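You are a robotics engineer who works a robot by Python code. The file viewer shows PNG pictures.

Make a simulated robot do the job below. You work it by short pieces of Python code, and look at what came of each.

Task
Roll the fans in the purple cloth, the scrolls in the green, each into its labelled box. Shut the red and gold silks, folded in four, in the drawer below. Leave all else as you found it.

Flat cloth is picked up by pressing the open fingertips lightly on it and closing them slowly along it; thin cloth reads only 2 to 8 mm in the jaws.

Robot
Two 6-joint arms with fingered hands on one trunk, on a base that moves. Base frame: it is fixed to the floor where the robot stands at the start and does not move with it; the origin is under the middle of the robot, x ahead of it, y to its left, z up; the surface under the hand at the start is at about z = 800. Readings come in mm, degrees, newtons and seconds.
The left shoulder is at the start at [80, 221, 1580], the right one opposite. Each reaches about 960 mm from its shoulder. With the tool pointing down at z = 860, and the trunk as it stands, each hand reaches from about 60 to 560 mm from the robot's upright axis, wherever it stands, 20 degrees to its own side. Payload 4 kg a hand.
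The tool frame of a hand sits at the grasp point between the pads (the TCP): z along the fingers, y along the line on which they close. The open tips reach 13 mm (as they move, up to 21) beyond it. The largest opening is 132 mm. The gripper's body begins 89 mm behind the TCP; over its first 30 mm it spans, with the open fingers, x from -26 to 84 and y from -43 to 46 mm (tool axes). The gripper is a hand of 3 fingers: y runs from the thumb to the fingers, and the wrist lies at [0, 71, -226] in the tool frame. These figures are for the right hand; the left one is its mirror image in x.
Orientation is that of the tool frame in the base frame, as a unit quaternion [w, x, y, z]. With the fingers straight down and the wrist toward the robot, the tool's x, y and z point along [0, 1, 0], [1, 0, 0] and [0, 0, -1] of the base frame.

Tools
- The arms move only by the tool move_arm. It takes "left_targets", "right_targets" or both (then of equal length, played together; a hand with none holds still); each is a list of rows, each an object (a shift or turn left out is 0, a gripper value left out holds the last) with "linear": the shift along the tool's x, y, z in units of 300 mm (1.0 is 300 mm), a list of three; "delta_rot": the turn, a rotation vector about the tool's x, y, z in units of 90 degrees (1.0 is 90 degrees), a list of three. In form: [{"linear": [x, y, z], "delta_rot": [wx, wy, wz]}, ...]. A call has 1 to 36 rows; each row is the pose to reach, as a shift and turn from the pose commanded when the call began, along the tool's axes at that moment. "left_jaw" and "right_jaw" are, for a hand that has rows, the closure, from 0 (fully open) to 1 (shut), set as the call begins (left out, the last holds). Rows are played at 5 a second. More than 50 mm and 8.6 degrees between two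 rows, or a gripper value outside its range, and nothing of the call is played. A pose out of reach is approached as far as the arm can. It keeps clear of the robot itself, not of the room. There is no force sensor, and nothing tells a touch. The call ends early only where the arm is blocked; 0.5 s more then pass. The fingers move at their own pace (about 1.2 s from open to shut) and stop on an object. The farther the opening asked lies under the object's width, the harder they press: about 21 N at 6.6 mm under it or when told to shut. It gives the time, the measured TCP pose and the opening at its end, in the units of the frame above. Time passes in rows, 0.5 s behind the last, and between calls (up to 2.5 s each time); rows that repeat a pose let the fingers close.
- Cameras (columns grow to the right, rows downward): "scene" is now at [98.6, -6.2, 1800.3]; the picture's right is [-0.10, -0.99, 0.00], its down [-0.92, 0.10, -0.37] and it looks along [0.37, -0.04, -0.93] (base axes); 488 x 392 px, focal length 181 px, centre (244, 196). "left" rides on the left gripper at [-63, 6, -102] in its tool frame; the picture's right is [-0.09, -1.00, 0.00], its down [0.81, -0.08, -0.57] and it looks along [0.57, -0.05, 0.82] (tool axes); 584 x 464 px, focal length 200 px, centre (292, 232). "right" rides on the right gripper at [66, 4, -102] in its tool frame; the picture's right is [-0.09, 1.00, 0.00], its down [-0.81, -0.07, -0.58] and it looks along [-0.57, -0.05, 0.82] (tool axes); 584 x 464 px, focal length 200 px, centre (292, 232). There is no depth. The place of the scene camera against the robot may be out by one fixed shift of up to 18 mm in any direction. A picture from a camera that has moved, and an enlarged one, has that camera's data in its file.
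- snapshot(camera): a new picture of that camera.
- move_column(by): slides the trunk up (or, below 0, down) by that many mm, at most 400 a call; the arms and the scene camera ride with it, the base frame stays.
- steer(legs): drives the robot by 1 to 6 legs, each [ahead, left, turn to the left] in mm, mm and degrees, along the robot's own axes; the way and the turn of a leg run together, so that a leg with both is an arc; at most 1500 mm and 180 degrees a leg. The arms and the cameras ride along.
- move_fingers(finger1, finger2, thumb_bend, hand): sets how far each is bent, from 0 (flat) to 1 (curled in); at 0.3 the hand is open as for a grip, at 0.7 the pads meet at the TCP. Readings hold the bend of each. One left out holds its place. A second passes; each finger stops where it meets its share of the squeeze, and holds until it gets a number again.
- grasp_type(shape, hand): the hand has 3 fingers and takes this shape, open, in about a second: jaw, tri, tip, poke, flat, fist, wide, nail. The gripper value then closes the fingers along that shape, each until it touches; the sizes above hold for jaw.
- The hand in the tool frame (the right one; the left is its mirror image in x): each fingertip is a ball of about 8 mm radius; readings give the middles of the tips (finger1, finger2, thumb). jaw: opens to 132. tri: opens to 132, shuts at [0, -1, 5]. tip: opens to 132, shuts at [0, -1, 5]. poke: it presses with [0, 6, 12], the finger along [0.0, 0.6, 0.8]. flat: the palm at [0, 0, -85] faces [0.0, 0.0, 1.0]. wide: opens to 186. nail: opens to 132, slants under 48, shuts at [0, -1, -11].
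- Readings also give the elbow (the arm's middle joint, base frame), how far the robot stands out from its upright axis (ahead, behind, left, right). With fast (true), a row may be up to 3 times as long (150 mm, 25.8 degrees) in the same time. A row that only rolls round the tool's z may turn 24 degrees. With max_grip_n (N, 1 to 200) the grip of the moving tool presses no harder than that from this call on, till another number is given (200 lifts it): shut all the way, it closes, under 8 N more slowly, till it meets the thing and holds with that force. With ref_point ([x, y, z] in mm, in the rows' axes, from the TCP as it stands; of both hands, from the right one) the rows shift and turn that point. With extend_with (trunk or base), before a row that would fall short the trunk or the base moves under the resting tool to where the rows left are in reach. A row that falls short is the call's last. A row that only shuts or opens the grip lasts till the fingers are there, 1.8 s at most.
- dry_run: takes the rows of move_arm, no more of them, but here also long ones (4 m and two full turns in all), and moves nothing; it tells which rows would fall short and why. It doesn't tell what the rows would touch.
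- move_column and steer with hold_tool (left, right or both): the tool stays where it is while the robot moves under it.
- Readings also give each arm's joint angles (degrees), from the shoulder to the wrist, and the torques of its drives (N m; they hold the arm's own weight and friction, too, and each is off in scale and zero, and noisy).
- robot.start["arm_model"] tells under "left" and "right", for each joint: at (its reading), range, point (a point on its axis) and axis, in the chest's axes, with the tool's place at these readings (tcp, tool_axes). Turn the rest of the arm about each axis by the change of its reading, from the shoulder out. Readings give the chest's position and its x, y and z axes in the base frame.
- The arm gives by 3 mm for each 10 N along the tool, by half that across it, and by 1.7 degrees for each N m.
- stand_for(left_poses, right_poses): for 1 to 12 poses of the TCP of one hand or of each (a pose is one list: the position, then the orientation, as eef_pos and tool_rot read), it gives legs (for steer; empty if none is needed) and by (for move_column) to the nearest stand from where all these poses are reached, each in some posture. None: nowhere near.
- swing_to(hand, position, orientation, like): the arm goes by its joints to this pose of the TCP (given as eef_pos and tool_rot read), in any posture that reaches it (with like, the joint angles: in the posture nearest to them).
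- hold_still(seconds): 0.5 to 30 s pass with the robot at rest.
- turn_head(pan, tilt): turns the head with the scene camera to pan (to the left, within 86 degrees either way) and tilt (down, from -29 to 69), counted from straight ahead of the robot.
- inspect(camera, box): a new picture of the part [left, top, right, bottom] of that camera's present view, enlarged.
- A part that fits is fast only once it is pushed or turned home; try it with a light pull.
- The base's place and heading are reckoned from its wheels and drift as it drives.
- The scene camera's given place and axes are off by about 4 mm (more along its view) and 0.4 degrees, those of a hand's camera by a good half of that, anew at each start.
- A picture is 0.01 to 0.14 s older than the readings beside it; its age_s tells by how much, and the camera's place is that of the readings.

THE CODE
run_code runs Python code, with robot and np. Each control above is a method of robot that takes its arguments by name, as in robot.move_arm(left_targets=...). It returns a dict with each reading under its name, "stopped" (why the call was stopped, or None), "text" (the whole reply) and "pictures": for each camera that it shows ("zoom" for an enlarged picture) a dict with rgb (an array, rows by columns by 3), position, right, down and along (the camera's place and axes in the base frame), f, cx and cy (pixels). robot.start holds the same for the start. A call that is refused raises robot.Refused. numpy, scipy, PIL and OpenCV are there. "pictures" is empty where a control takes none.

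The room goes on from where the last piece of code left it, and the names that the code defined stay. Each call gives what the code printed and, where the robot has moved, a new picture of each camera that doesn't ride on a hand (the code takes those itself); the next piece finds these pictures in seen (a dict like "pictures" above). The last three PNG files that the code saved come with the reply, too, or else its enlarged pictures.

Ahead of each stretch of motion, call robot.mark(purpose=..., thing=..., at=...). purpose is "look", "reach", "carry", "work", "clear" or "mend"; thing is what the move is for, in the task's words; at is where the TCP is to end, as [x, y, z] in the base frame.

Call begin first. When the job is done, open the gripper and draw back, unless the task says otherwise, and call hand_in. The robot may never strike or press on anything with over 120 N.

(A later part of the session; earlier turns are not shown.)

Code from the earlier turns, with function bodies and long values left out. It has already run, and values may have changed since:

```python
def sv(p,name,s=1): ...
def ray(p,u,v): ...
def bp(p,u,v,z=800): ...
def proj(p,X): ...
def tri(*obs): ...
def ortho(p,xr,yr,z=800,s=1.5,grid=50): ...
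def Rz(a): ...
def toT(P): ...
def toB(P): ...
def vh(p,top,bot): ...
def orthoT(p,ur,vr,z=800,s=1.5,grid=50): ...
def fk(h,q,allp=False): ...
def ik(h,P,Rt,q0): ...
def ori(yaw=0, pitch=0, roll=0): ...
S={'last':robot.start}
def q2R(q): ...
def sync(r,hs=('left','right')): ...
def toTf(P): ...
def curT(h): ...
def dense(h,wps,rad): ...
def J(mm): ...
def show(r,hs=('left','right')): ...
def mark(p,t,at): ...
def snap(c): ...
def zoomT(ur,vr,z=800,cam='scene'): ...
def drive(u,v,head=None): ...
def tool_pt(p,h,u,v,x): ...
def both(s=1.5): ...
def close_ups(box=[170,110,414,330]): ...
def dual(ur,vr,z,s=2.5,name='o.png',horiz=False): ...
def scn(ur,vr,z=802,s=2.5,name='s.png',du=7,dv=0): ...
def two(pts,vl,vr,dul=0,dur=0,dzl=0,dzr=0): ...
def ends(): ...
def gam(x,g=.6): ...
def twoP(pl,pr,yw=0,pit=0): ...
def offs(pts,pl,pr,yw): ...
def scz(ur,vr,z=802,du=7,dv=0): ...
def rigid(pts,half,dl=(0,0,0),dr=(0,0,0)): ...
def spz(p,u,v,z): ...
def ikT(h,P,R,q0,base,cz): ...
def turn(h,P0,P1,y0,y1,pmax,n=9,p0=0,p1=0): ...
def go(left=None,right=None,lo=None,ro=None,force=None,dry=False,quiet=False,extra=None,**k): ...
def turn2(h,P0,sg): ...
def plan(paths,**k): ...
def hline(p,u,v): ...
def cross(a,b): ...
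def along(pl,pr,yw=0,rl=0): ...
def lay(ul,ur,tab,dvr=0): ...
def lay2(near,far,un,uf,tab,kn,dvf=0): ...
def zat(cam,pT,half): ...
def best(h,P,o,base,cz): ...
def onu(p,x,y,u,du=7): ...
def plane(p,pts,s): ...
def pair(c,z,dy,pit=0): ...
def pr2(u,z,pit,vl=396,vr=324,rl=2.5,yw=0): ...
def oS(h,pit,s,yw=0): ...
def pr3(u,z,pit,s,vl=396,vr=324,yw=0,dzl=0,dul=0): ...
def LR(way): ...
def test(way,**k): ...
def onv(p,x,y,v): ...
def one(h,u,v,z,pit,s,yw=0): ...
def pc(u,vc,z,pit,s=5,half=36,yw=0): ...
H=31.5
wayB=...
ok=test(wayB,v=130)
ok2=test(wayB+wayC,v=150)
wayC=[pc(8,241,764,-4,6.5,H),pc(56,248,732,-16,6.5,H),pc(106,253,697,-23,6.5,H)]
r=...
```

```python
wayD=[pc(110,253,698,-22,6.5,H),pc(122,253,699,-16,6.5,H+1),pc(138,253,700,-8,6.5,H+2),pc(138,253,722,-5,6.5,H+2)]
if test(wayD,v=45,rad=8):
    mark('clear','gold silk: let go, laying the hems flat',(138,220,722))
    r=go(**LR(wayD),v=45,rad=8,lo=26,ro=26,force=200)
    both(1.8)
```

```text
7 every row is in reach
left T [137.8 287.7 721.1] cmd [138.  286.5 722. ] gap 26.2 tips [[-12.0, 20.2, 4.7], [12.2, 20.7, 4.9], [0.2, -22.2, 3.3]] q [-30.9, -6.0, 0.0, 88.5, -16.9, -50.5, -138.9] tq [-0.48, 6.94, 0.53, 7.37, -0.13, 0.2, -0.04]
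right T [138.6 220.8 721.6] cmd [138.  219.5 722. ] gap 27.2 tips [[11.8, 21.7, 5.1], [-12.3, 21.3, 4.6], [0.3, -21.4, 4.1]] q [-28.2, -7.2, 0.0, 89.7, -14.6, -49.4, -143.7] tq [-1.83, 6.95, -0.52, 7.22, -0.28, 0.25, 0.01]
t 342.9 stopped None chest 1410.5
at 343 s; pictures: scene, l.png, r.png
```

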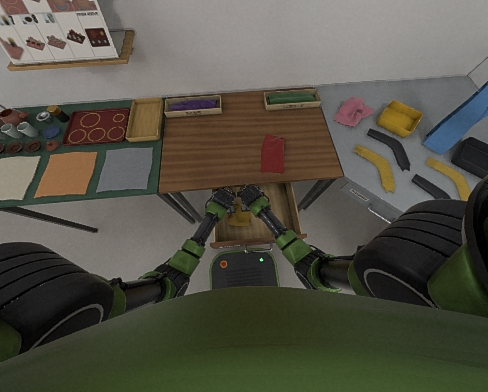

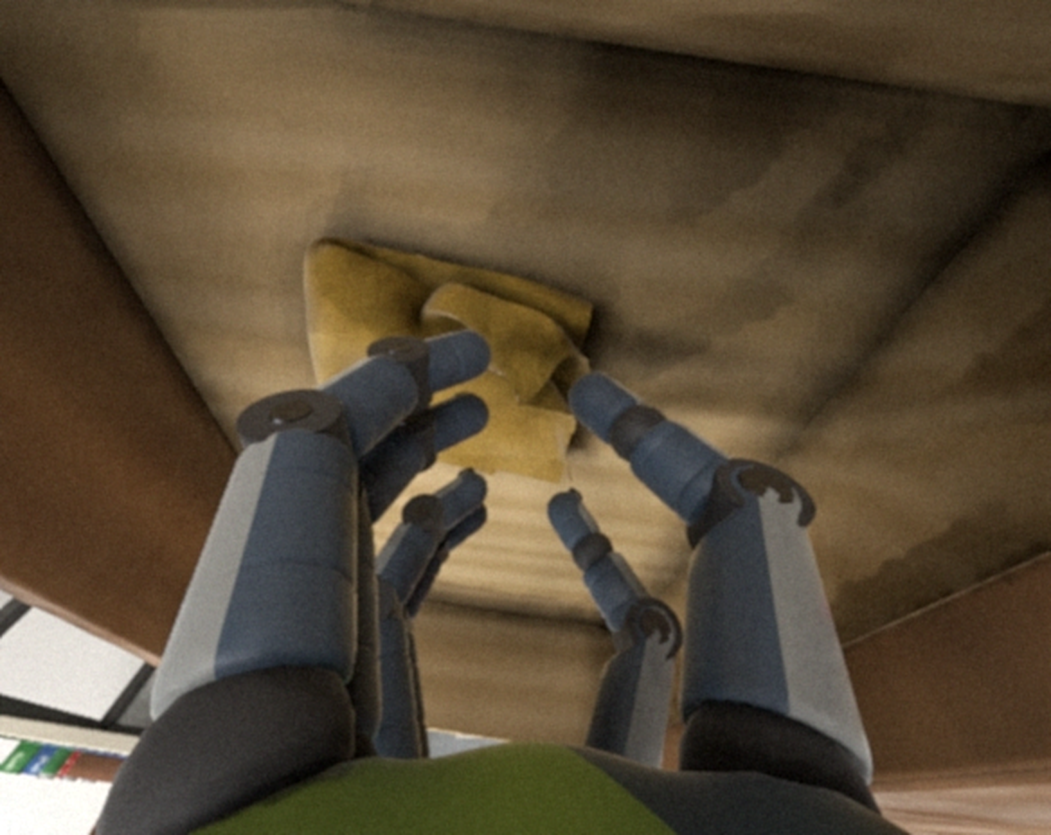

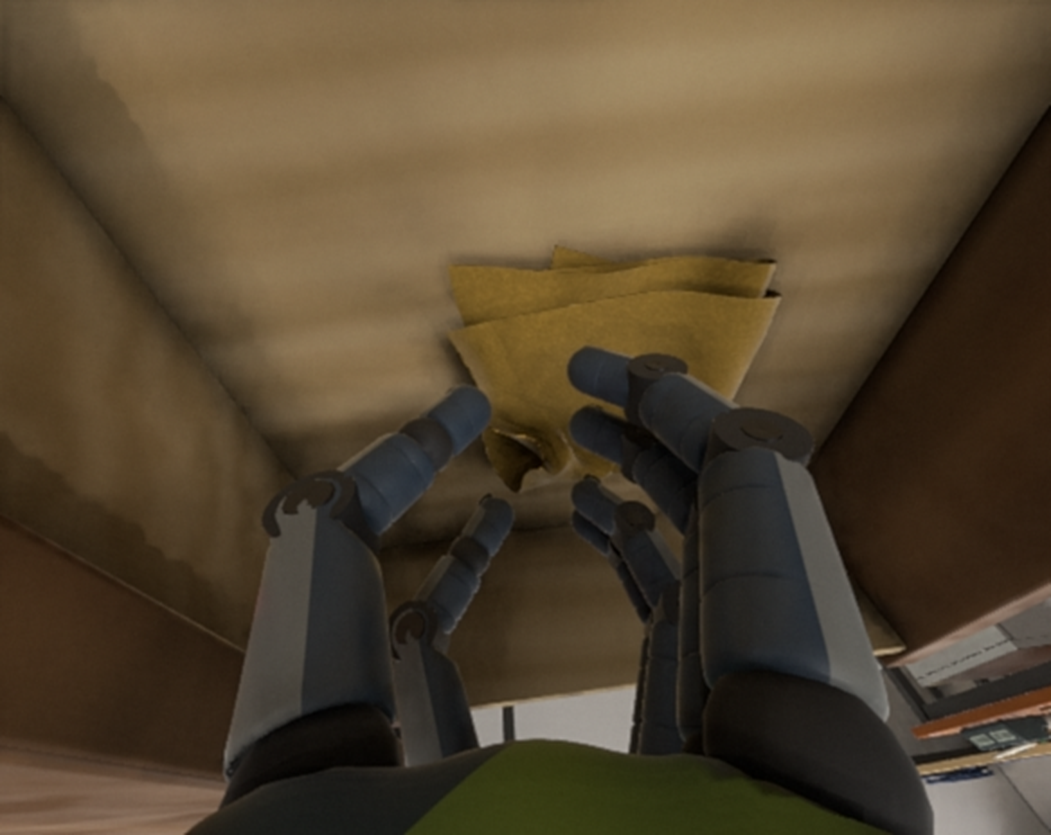

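```python
za=zat('right',(100,260,680),120);zb=zat('left',(100,260,680),110)
sv(gam(za['rgb']),'a.png',1.7);sv(gam(zb['rgb']),'b.png',1.7)
dual((-10,190),(160,340),678,4,horiz=True)
```

```text
at 343 s; pictures: a.png, b.png, o.png
```

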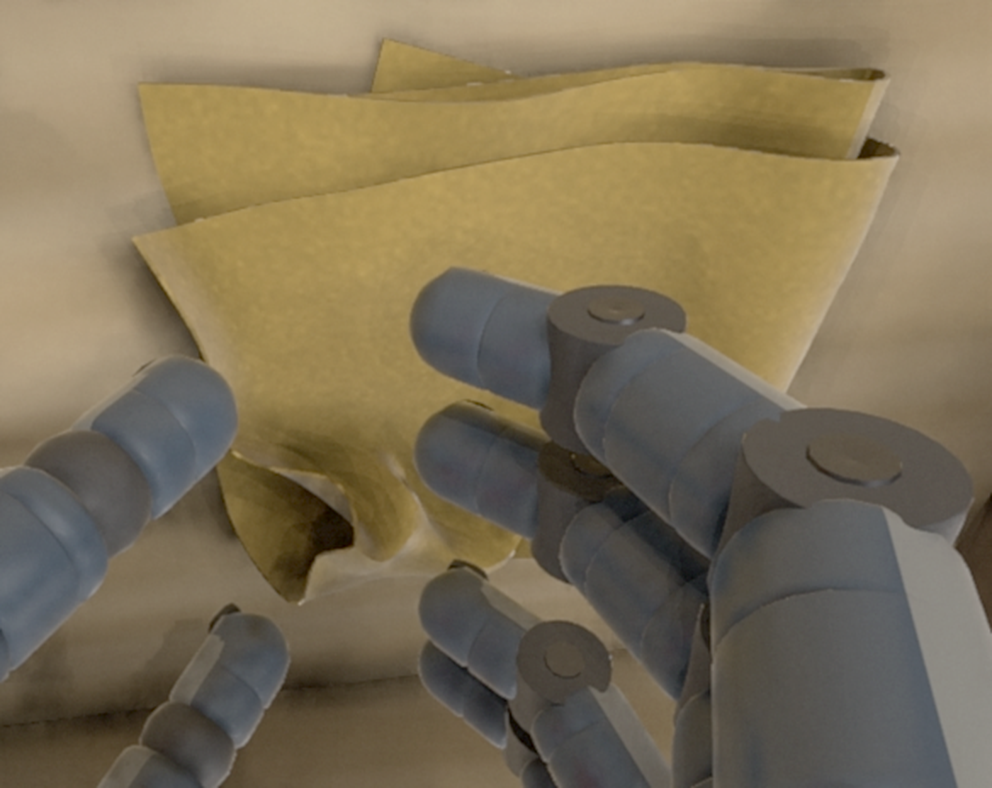

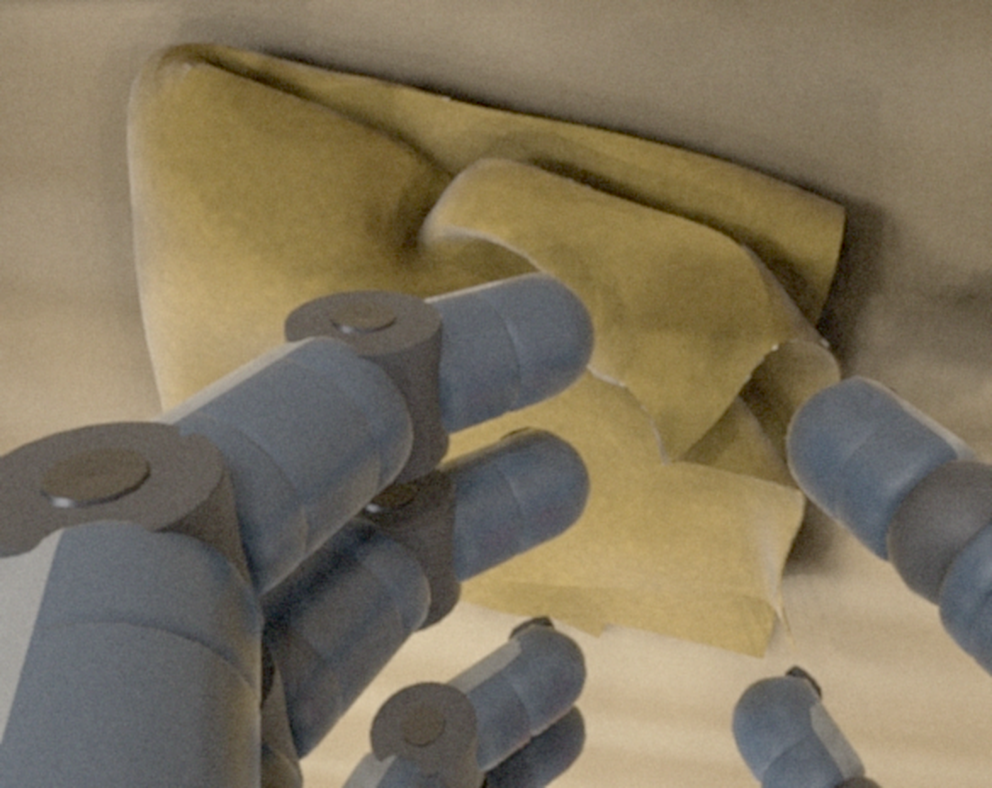

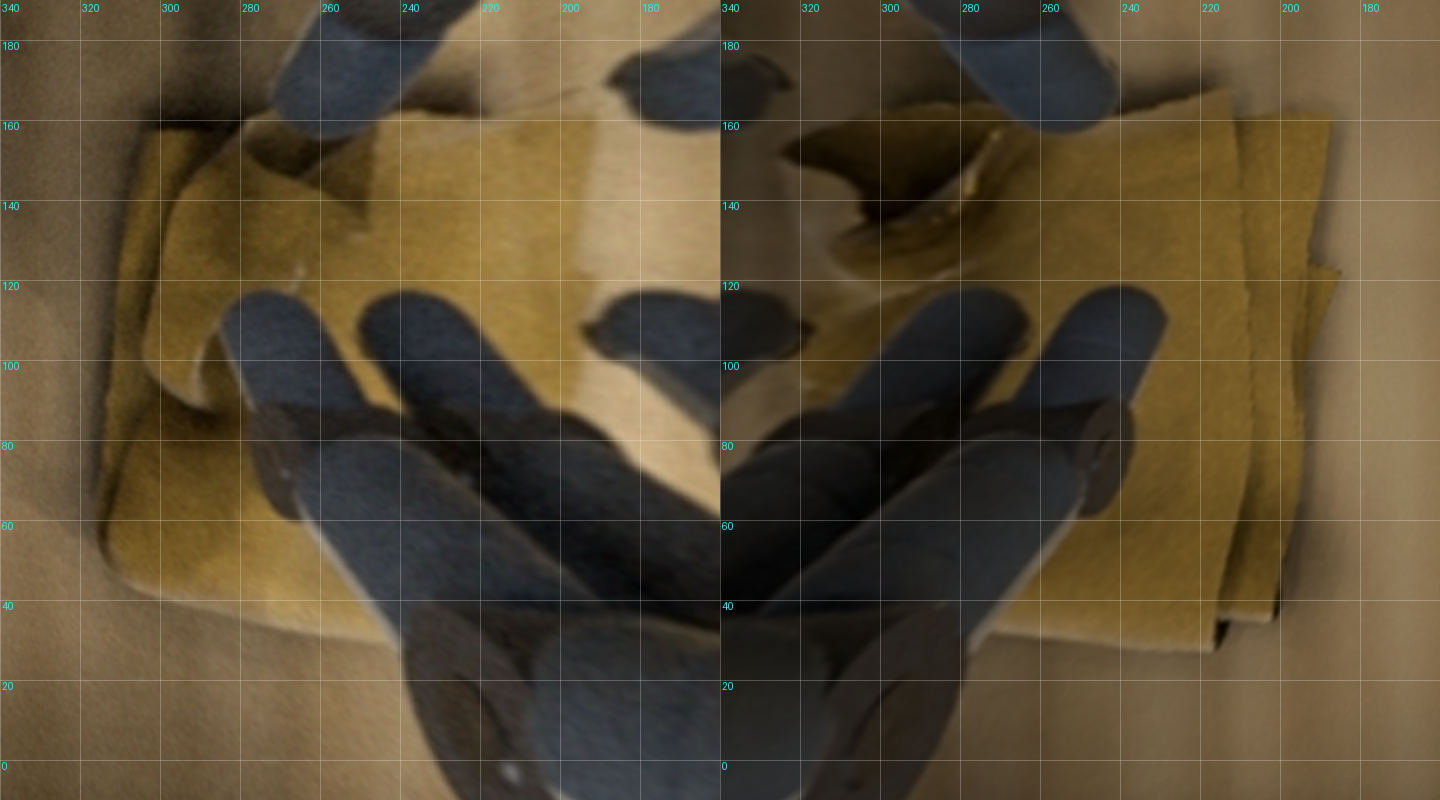

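```python
for nm,a_,b_ in (('tip',(668,462),(352,545)),('outer',(777,345),(300,602)),('low',(838,370),(235,455)),('top corner',(790,640),(134,238)),('second corner',(765,657),(139,84)),('bottom corner',(600,637),(385,40))):
    X,e=tri((zb,a_[0]/1.7,a_[1]/1.7),(za,b_[0]/1.7,b_[1]/1.7));print(nm,toT(X),e)
z=zoomT((20,180),(170,330),680);sv(gam(z['rgb']),'c.png',2)
```

```text
tip [135.4 271.2 706.5] [1.1, 1.1]
outer [148.6 292.4 702.5] [0.5, 0.5]
low [161.  271.8 674.6] [1.3, 1.3]
top corner [165.6 208.7 686.5] [1.4, 1.4]
second corner [161.8 187.8 675. ] [0.3, 0.3]
bottom corner [121.1 186.2 674.4] [0.4, 0.4]
at 343 s; pictures: c.png
```

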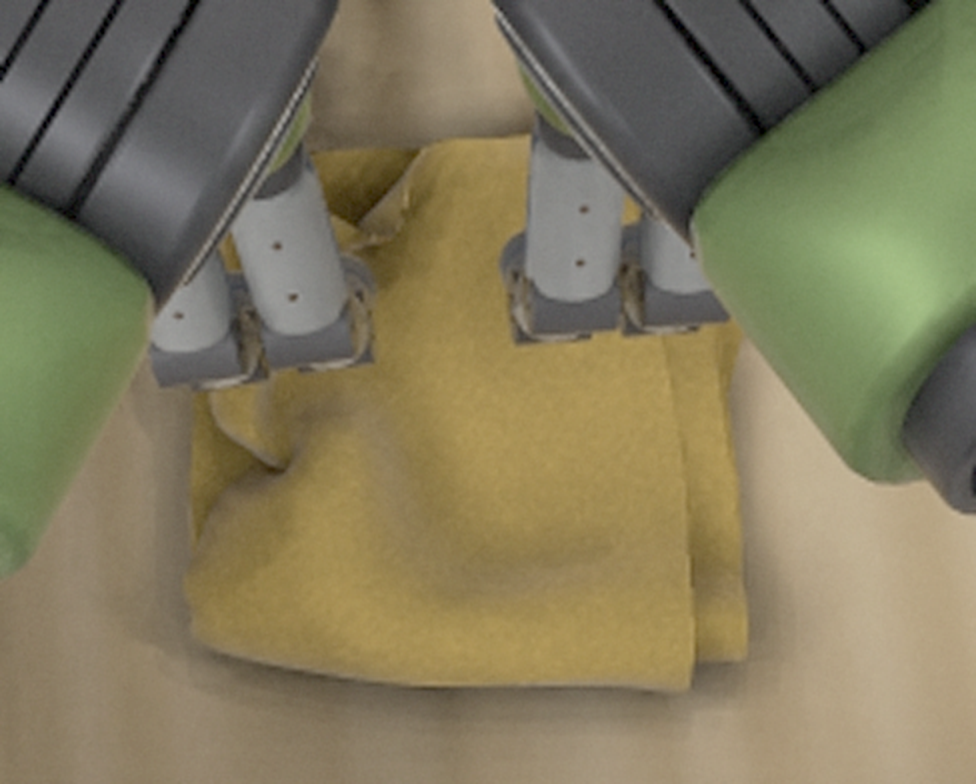

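```python
way=[(one('left',135,272,730,-4,6),one('right',130,190,770,-2,5)),(one('left',133,243,726,-3,5),one('right',125,150,830,0,4)),(one('left',132,241,703,-3,5),one('right',125,130,855,0,3)),(one('left',134,272,702,-3,5),one('right',130,120,865,0,3)),(one('left',137,304,700,-3,5),one('right',135,112,872,0,3)),(one('left',134,310,730,-2,4),one('right',140,106,878,0,3))]
if test(way,v=85,rad=8):
    mark('work','gold silk: brush the curled corner flat',(137,304,700))
    r=go(**LR(way),v=85,rad=8,lo=8)
    zb=zat('left',(100,260,680),110);sv(gam(zb['rgb']),'b.png',1.7)
    za=zat('right',(100,260,680),70);sv(gam(za['rgb']),'a.png',1.7)
    z=zoomT((20,180),(170,330),680);sv(gam(z['rgb']),'c.png',2)
```

```text
16 every row is in reach
left T [134.  311.3 729.5] cmd [134. 310. 730.] gap 8.2 tips [[-11.8, 11.6, 5.4], [12.0, 12.3, 5.0], [0.2, -12.5, 4.1]] q [-30.1, -9.5, 0.0, 92.9, -20.4, -49.8, -138.9] tq [-0.05, 6.16, 0.36, 6.88, -0.15, 0.3, 0.01]
right T [140.5 107.1 877.5] cmd [140. 106. 878.] gap 27.2 tips [[11.8, 21.7, 5.1], [-12.3, 21.3, 4.6], [0.3, -21.4, 4.1]] q [-11.3, -15.4, 0.0, 122.5, -5.2, -67.3, -168.0] tq [-1.31, 5.06, -0.43, 7.87, -0.07, 0.35, -0.09]
t 347.2 stopped None chest 1410.5
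at 347 s; pictures: scene, b.png, a.png, c.png
```

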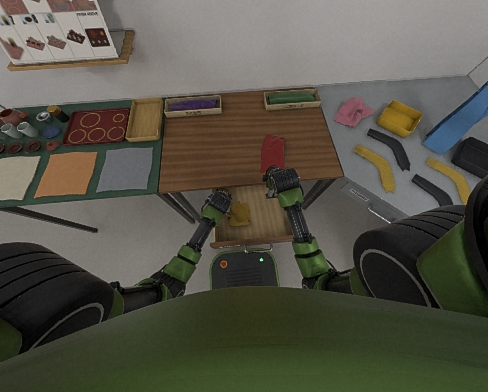

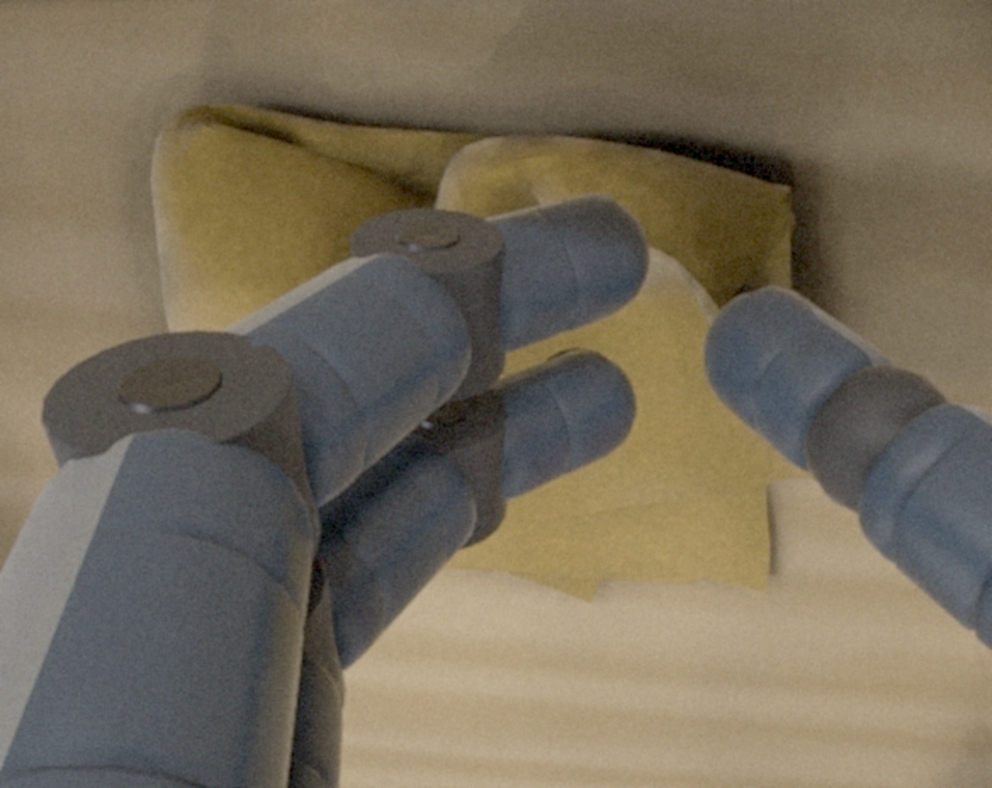

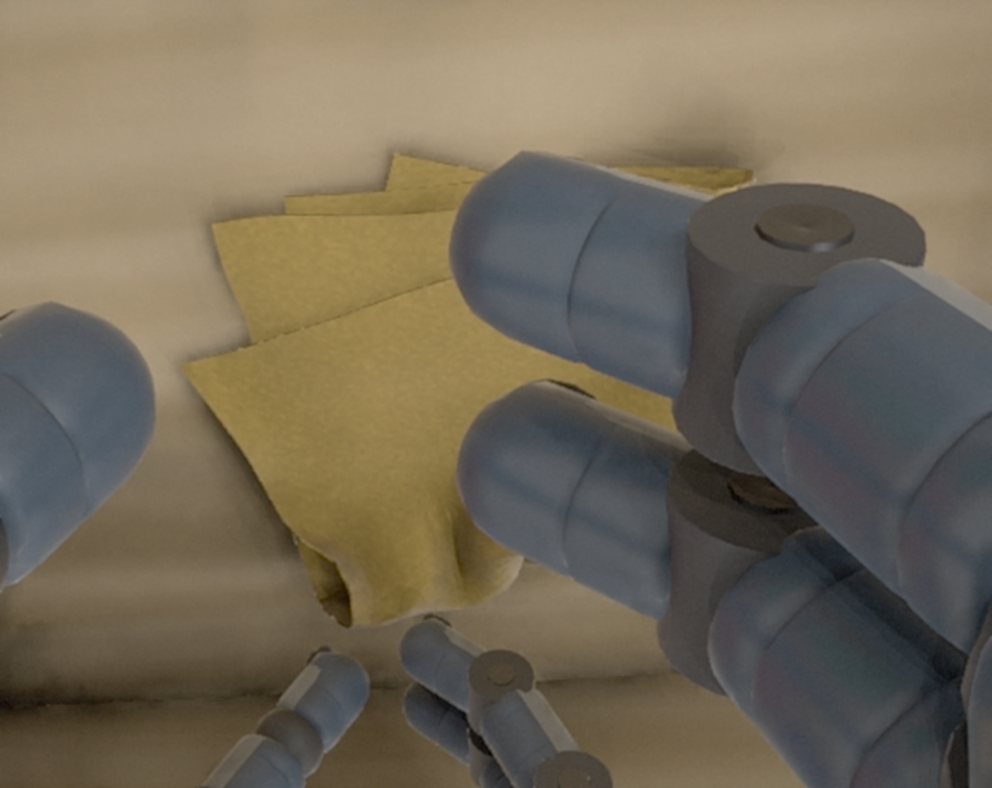

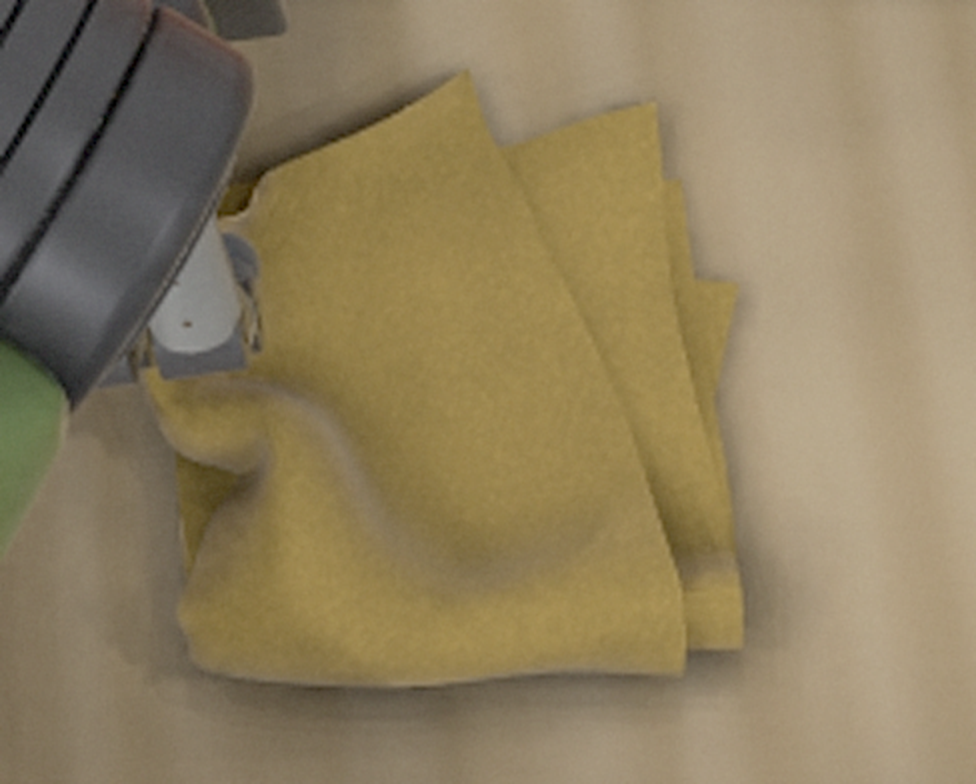

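```python
scn((0,210),(160,350),678,4.5)
dual((0,210),(160,350),680,4,horiz=True)
```

```text
at 347 s; pictures: s.png, o.png
```

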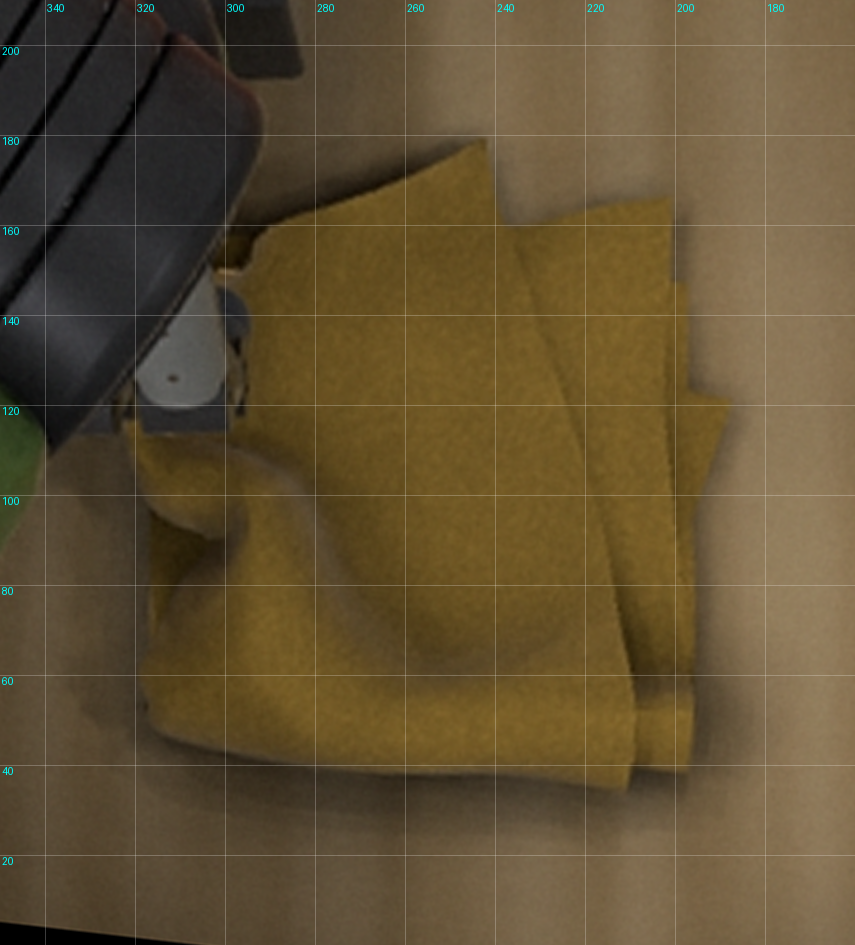

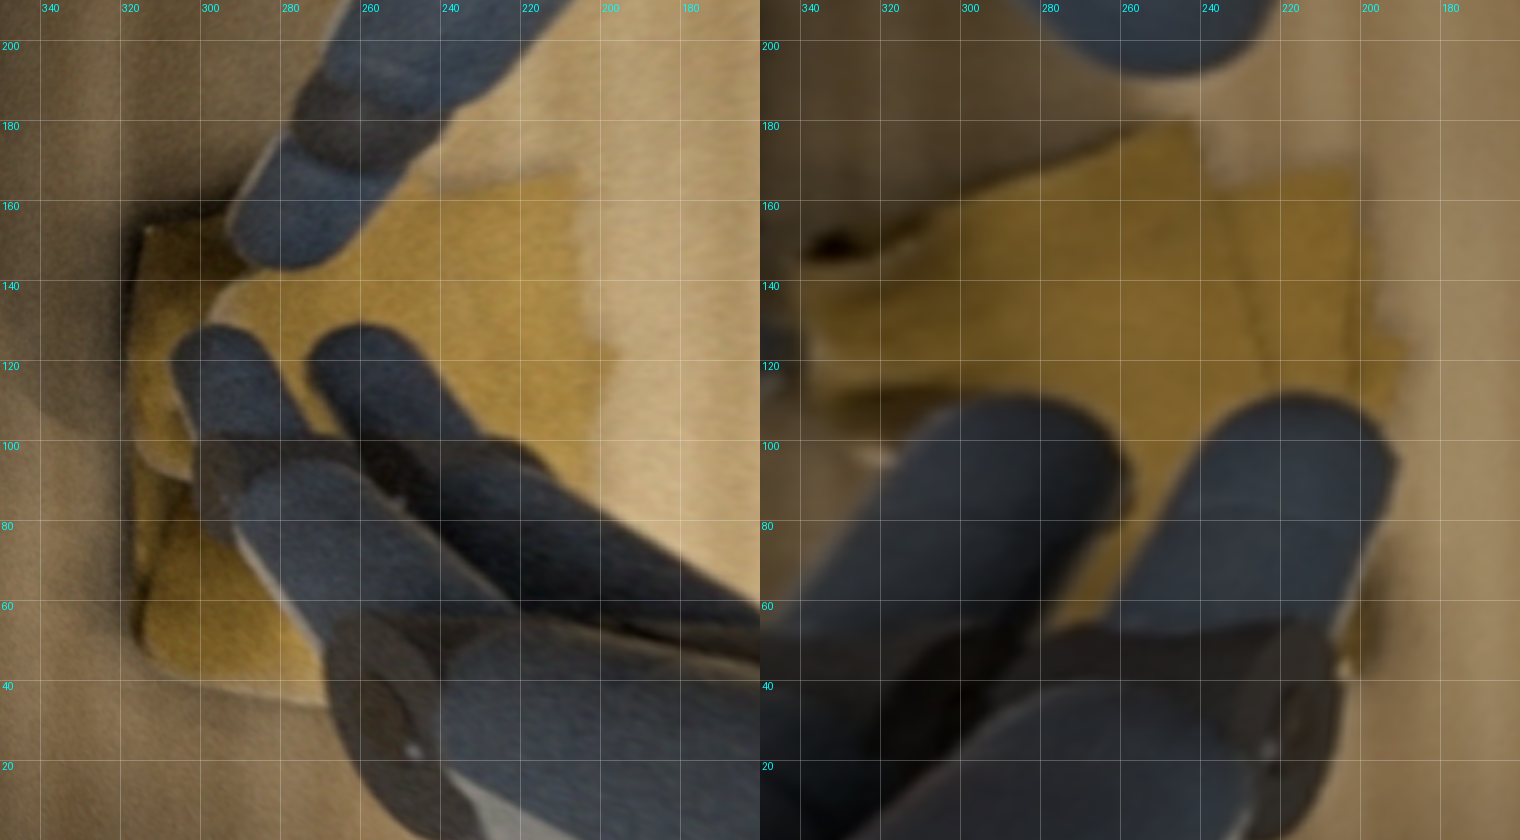

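```python
Lw=[one('left',148,285,735,12,2),one('left',160,262,722,24,0),one('left',161,261,696,25,-1)]
rows,_=plan({'left':Lw+[one('left',144,222,696.5,25,-1)]},v=80,rad=6);print(robot.dry_run(left_targets=rows['left'])['text'])
mark('mend','gold silk: draw the top layer back into match',(144,222,696.5))
r=go(left=Lw,v=80,rad=6)
za=zat('right',(130,250,680),60);sv(gam(za['rgb']),'a.png',1.7)
```

```text
every row is in reach
left fingertips at the last pose, as now bent (base frame): [[196.0, 187.0, 687.0], [190.0, 164.0, 687.0], [214.0, 170.0, 698.0]]
left T [160.9 262.1 695.4] cmd [161. 261. 696.] gap 8.2 tips [[-11.8, 11.6, 5.4], [12.0, 12.3, 5.0], [0.2, -12.5, 4.1]] q [-48.5, -5.9, 0.0, 73.9, -76.1, -45.5, -84.1] tq [0.3, 6.44, 0.43, 6.62, -0.48, -0.16, -0.13]
t 349.4 stopped None chest 1410.5
at 350 s; pictures: scene, a.png
```

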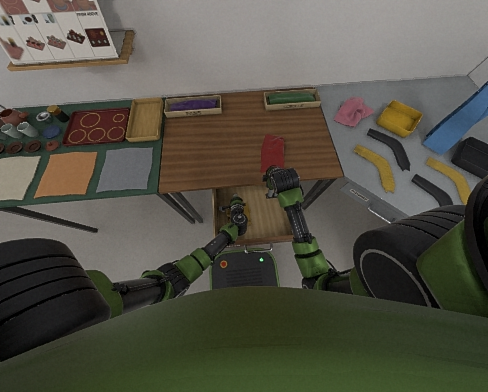

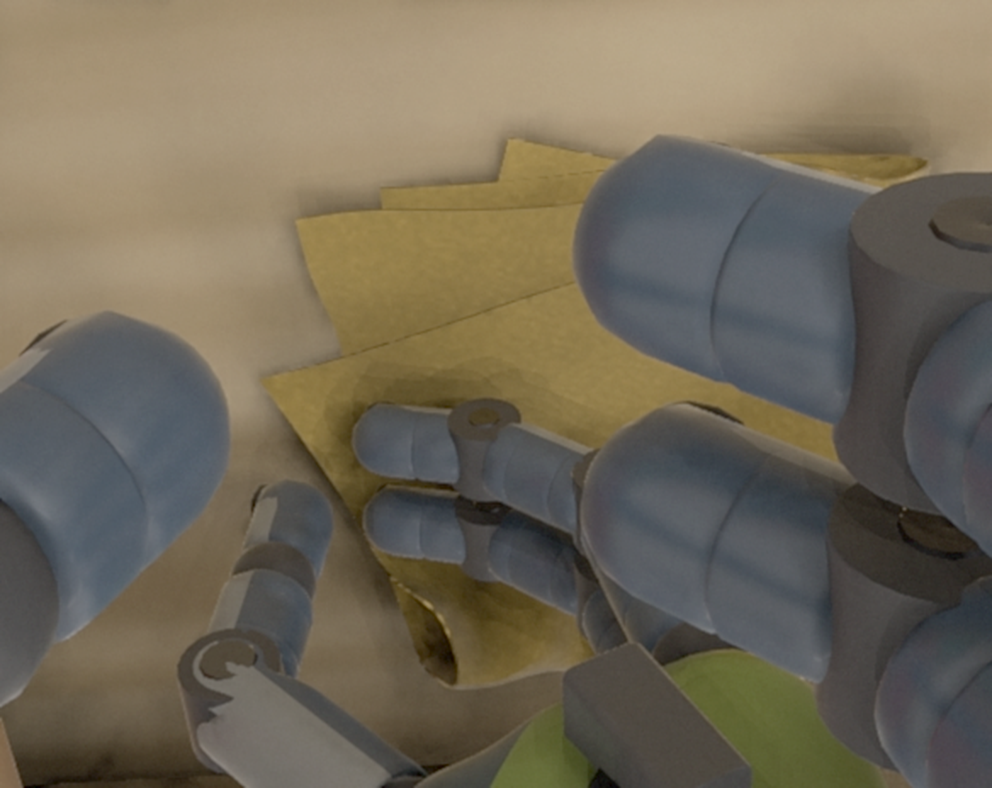

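```python
r=go(left=[one('left',160.5,260,694.3,25,-1),one('left',146,226,695,25,-1)],v=45,rad=1)
za=zat('right',(130,250,680),60);sv(gam(za['rgb']),'a.png',1.7)
dual((0,210),(160,350),678,4,horiz=True)
```

```text
left T [145.9 227.6 694.7] cmd [146. 226. 695.] gap 8.2 tips [[-11.8, 11.6, 5.4], [12.0, 12.3, 5.0], [0.2, -12.5, 4.1]] q [-54.6, -3.1, 0.0, 70.9, -75.3, -51.0, -81.9] tq [-0.67, 7.85, -0.02, 6.42, -0.56, -0.29, -0.03]
t 351.0 stopped None chest 1410.5
at 351 s; pictures: scene, a.png, o.png
```

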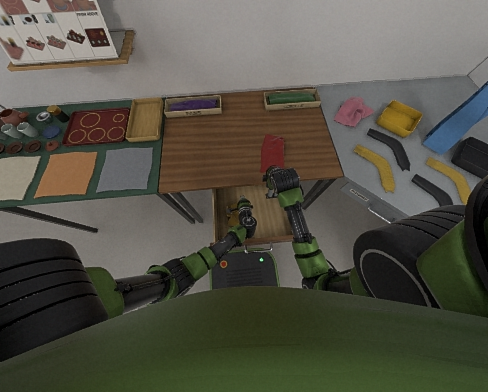

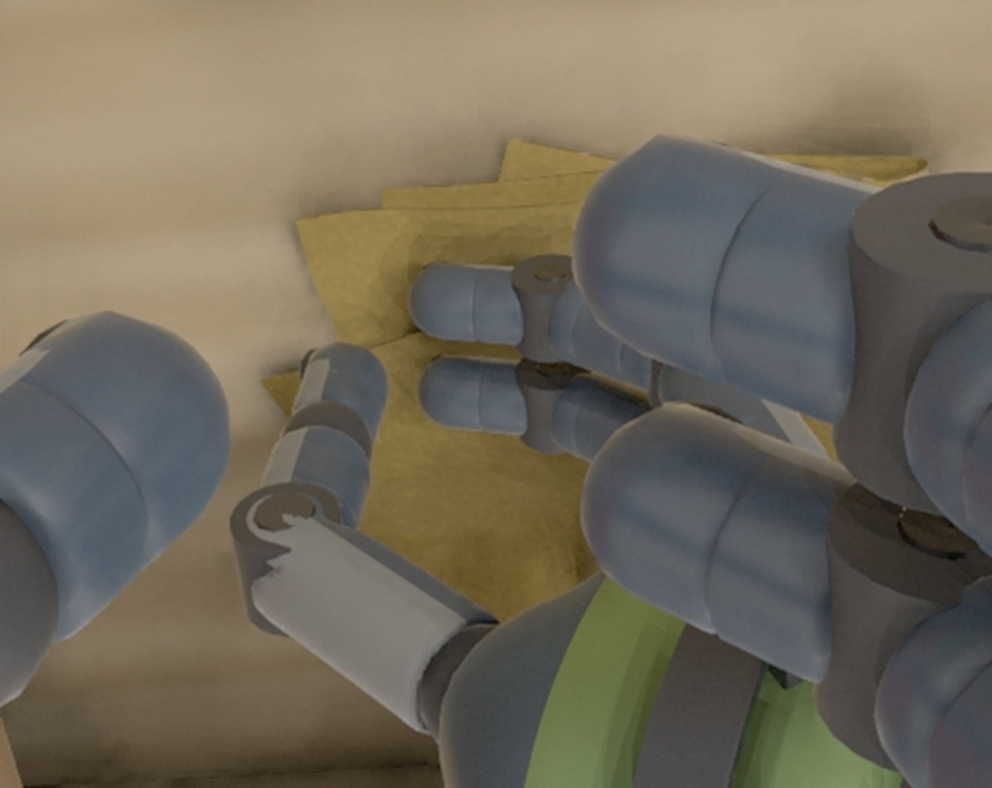

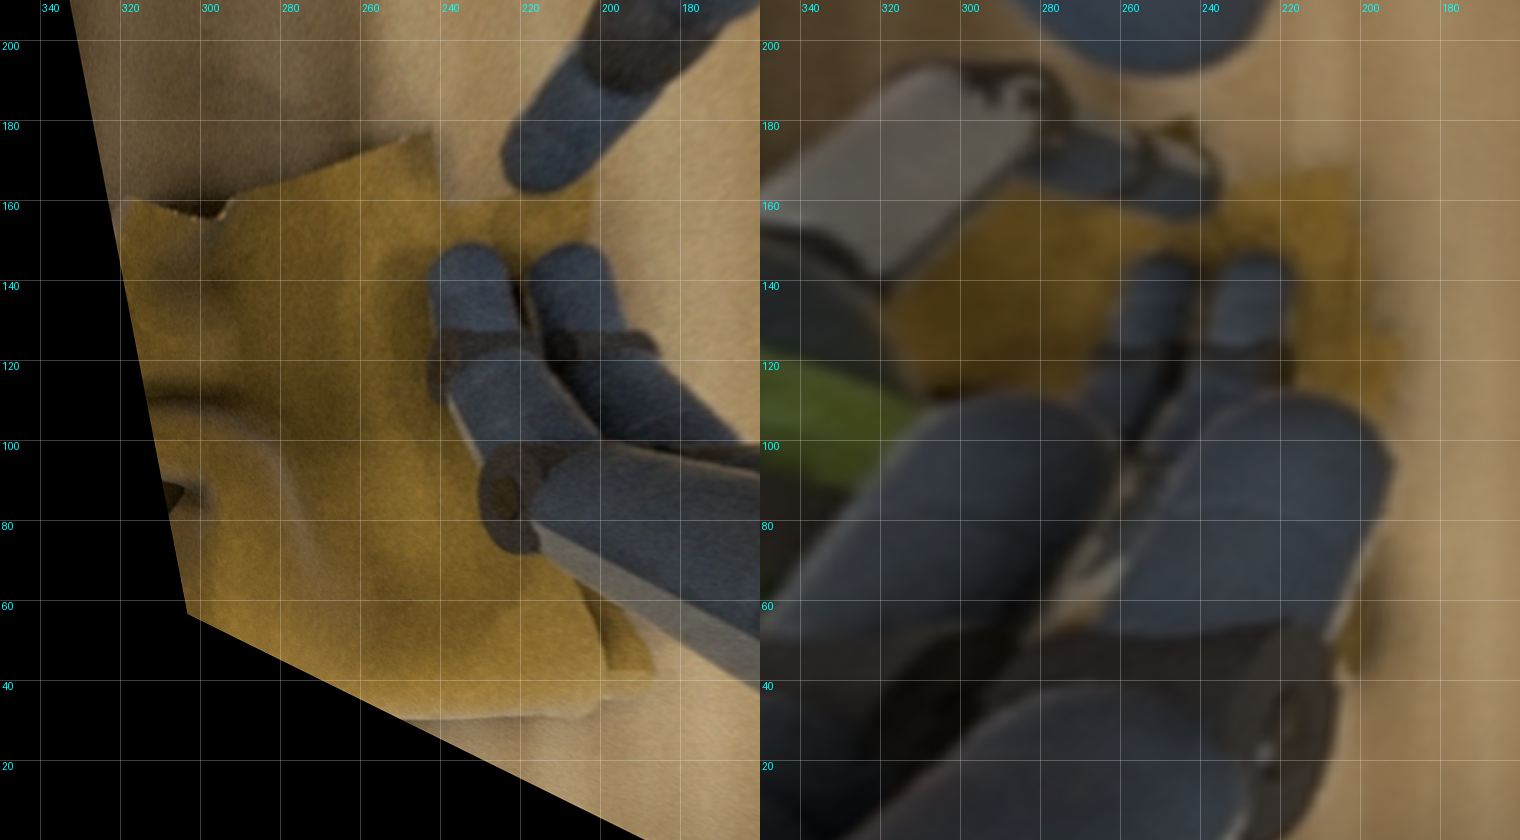

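```python
r=go(left=[one('left',153,243,700,25,-1),one('left',160,260,699,25,-1),one('left',160,260,691,25,-1)],v=60,rad=4)
za=zat('right',(130,250,680),45);sv(gam(za['rgb']),'a.png',1.7)
```

```text
left T [160.  261.1 691.5] cmd [160. 260. 691.] gap 8.2 tips [[-11.8, 11.6, 5.4], [12.0, 12.3, 5.0], [0.2, -12.5, 4.1]] q [-48.8, -5.6, 0.0, 72.9, -76.7, -45.5, -83.0] tq [0.76, 6.38, 0.12, 6.57, -0.66, -0.08, 0.0]
t 352.4 stopped None chest 1410.5
at 353 s; pictures: scene, a.png
```

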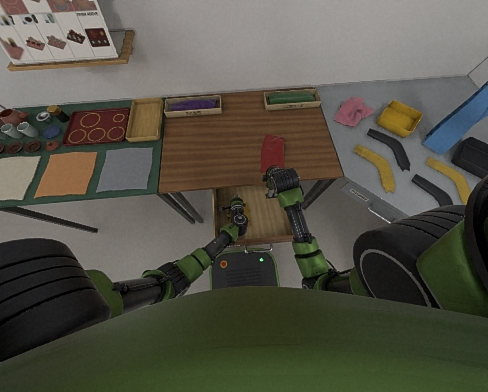

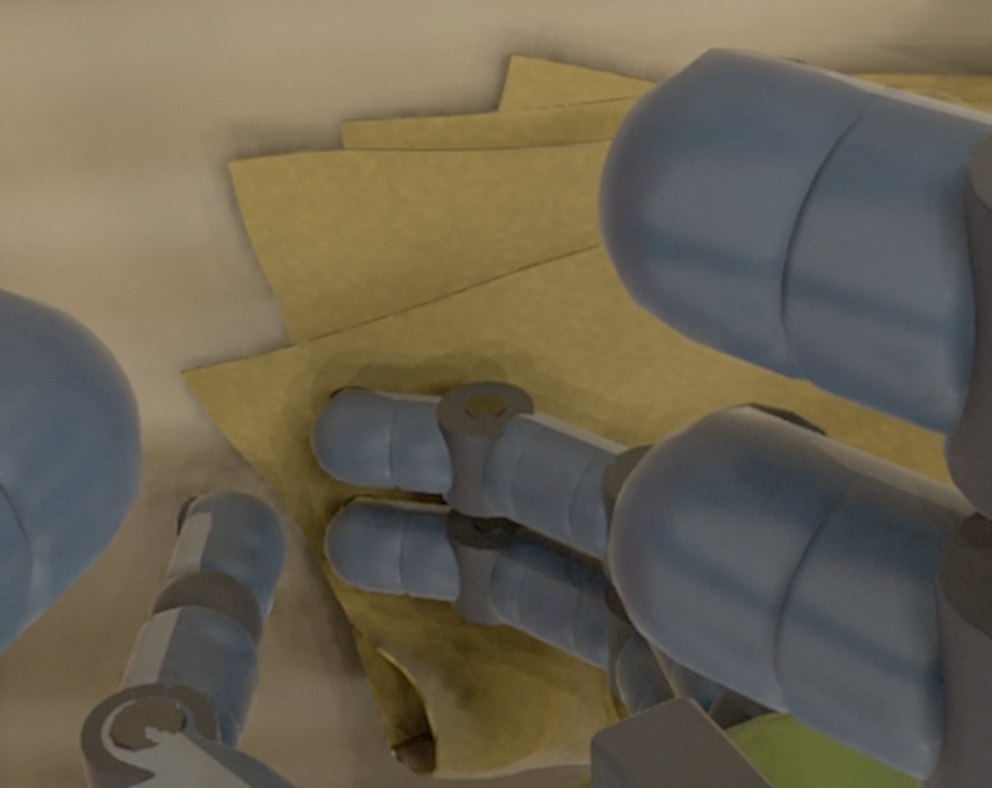

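```python
r=go(left=[one('left',152,241,690.8,25,-1)],v=40)
za=zat('right',(130,250,680),45);sv(gam(za['rgb']),'a.png',1.7)
dual((0,210),(160,350),675,4,horiz=True)
```

```text
left T [152.6 242.6 690.6] cmd [152.  241.  690.8] gap 8.2 tips [[-11.8, 11.6, 5.4], [12.0, 12.3, 5.0], [0.2, -12.5, 4.1]] q [-52.1, -4.0, 0.0, 71.0, -76.3, -48.5, -81.8] tq [-0.28, 6.72, 0.3, 6.68, -0.43, -0.12, -0.12]
t 353.8 stopped None chest 1410.5
at 354 s; pictures: scene, a.png, o.png
```

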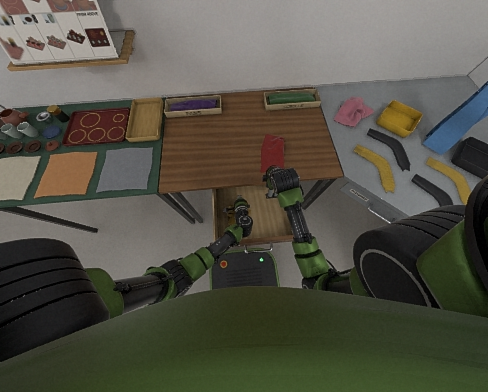

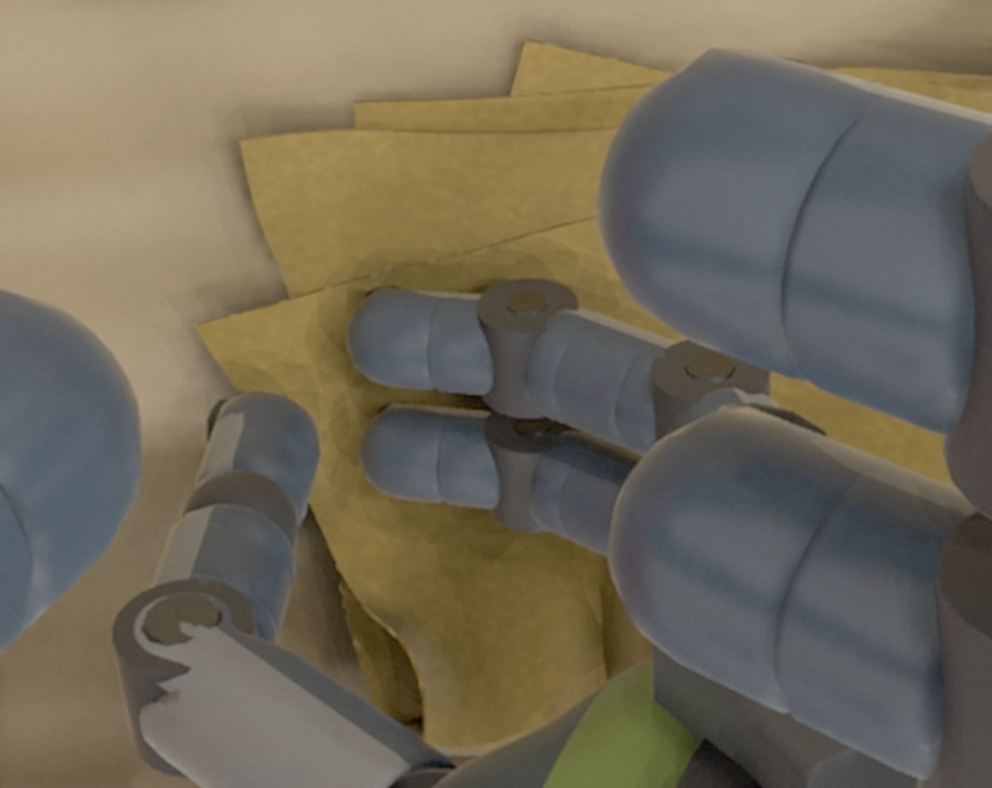

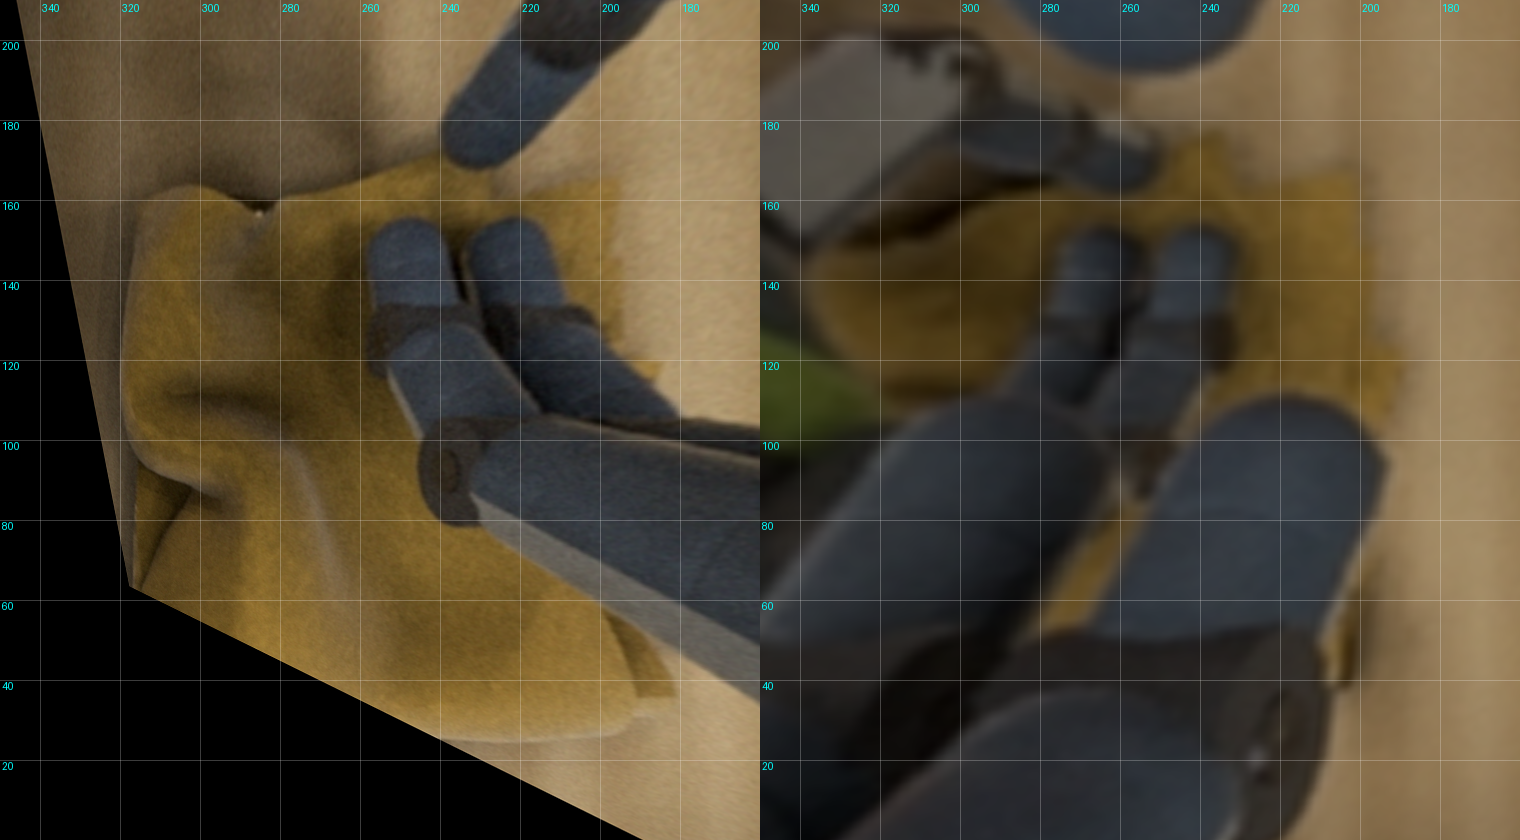

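```python
r=go(left=[one('left',152,241,689.2,25,0),one('left',141,217,689.2,25,0)],v=35,rad=0.5)
za=zat('right',(130,240,680),50);sv(gam(za['rgb']),'a.png',1.7)
dual((0,210),(150,350),675,4,horiz=True)
```

```text
left T [141.1 218.6 689.2] cmd [141.  217.  689.2] gap 8.5 tips [[-12.5, 11.0, 4.5], [12.2, 11.5, 4.6], [0.2, -12.5, 4.1]] q [-55.8, -2.2, 0.0, 69.0, -75.6, -51.3, -79.6] tq [0.06, 7.3, 0.7, 5.86, -0.2, 0.0, 0.0]
t 355.5 stopped None chest 1410.5
at 356 s; pictures: scene, a.png, o.png
```

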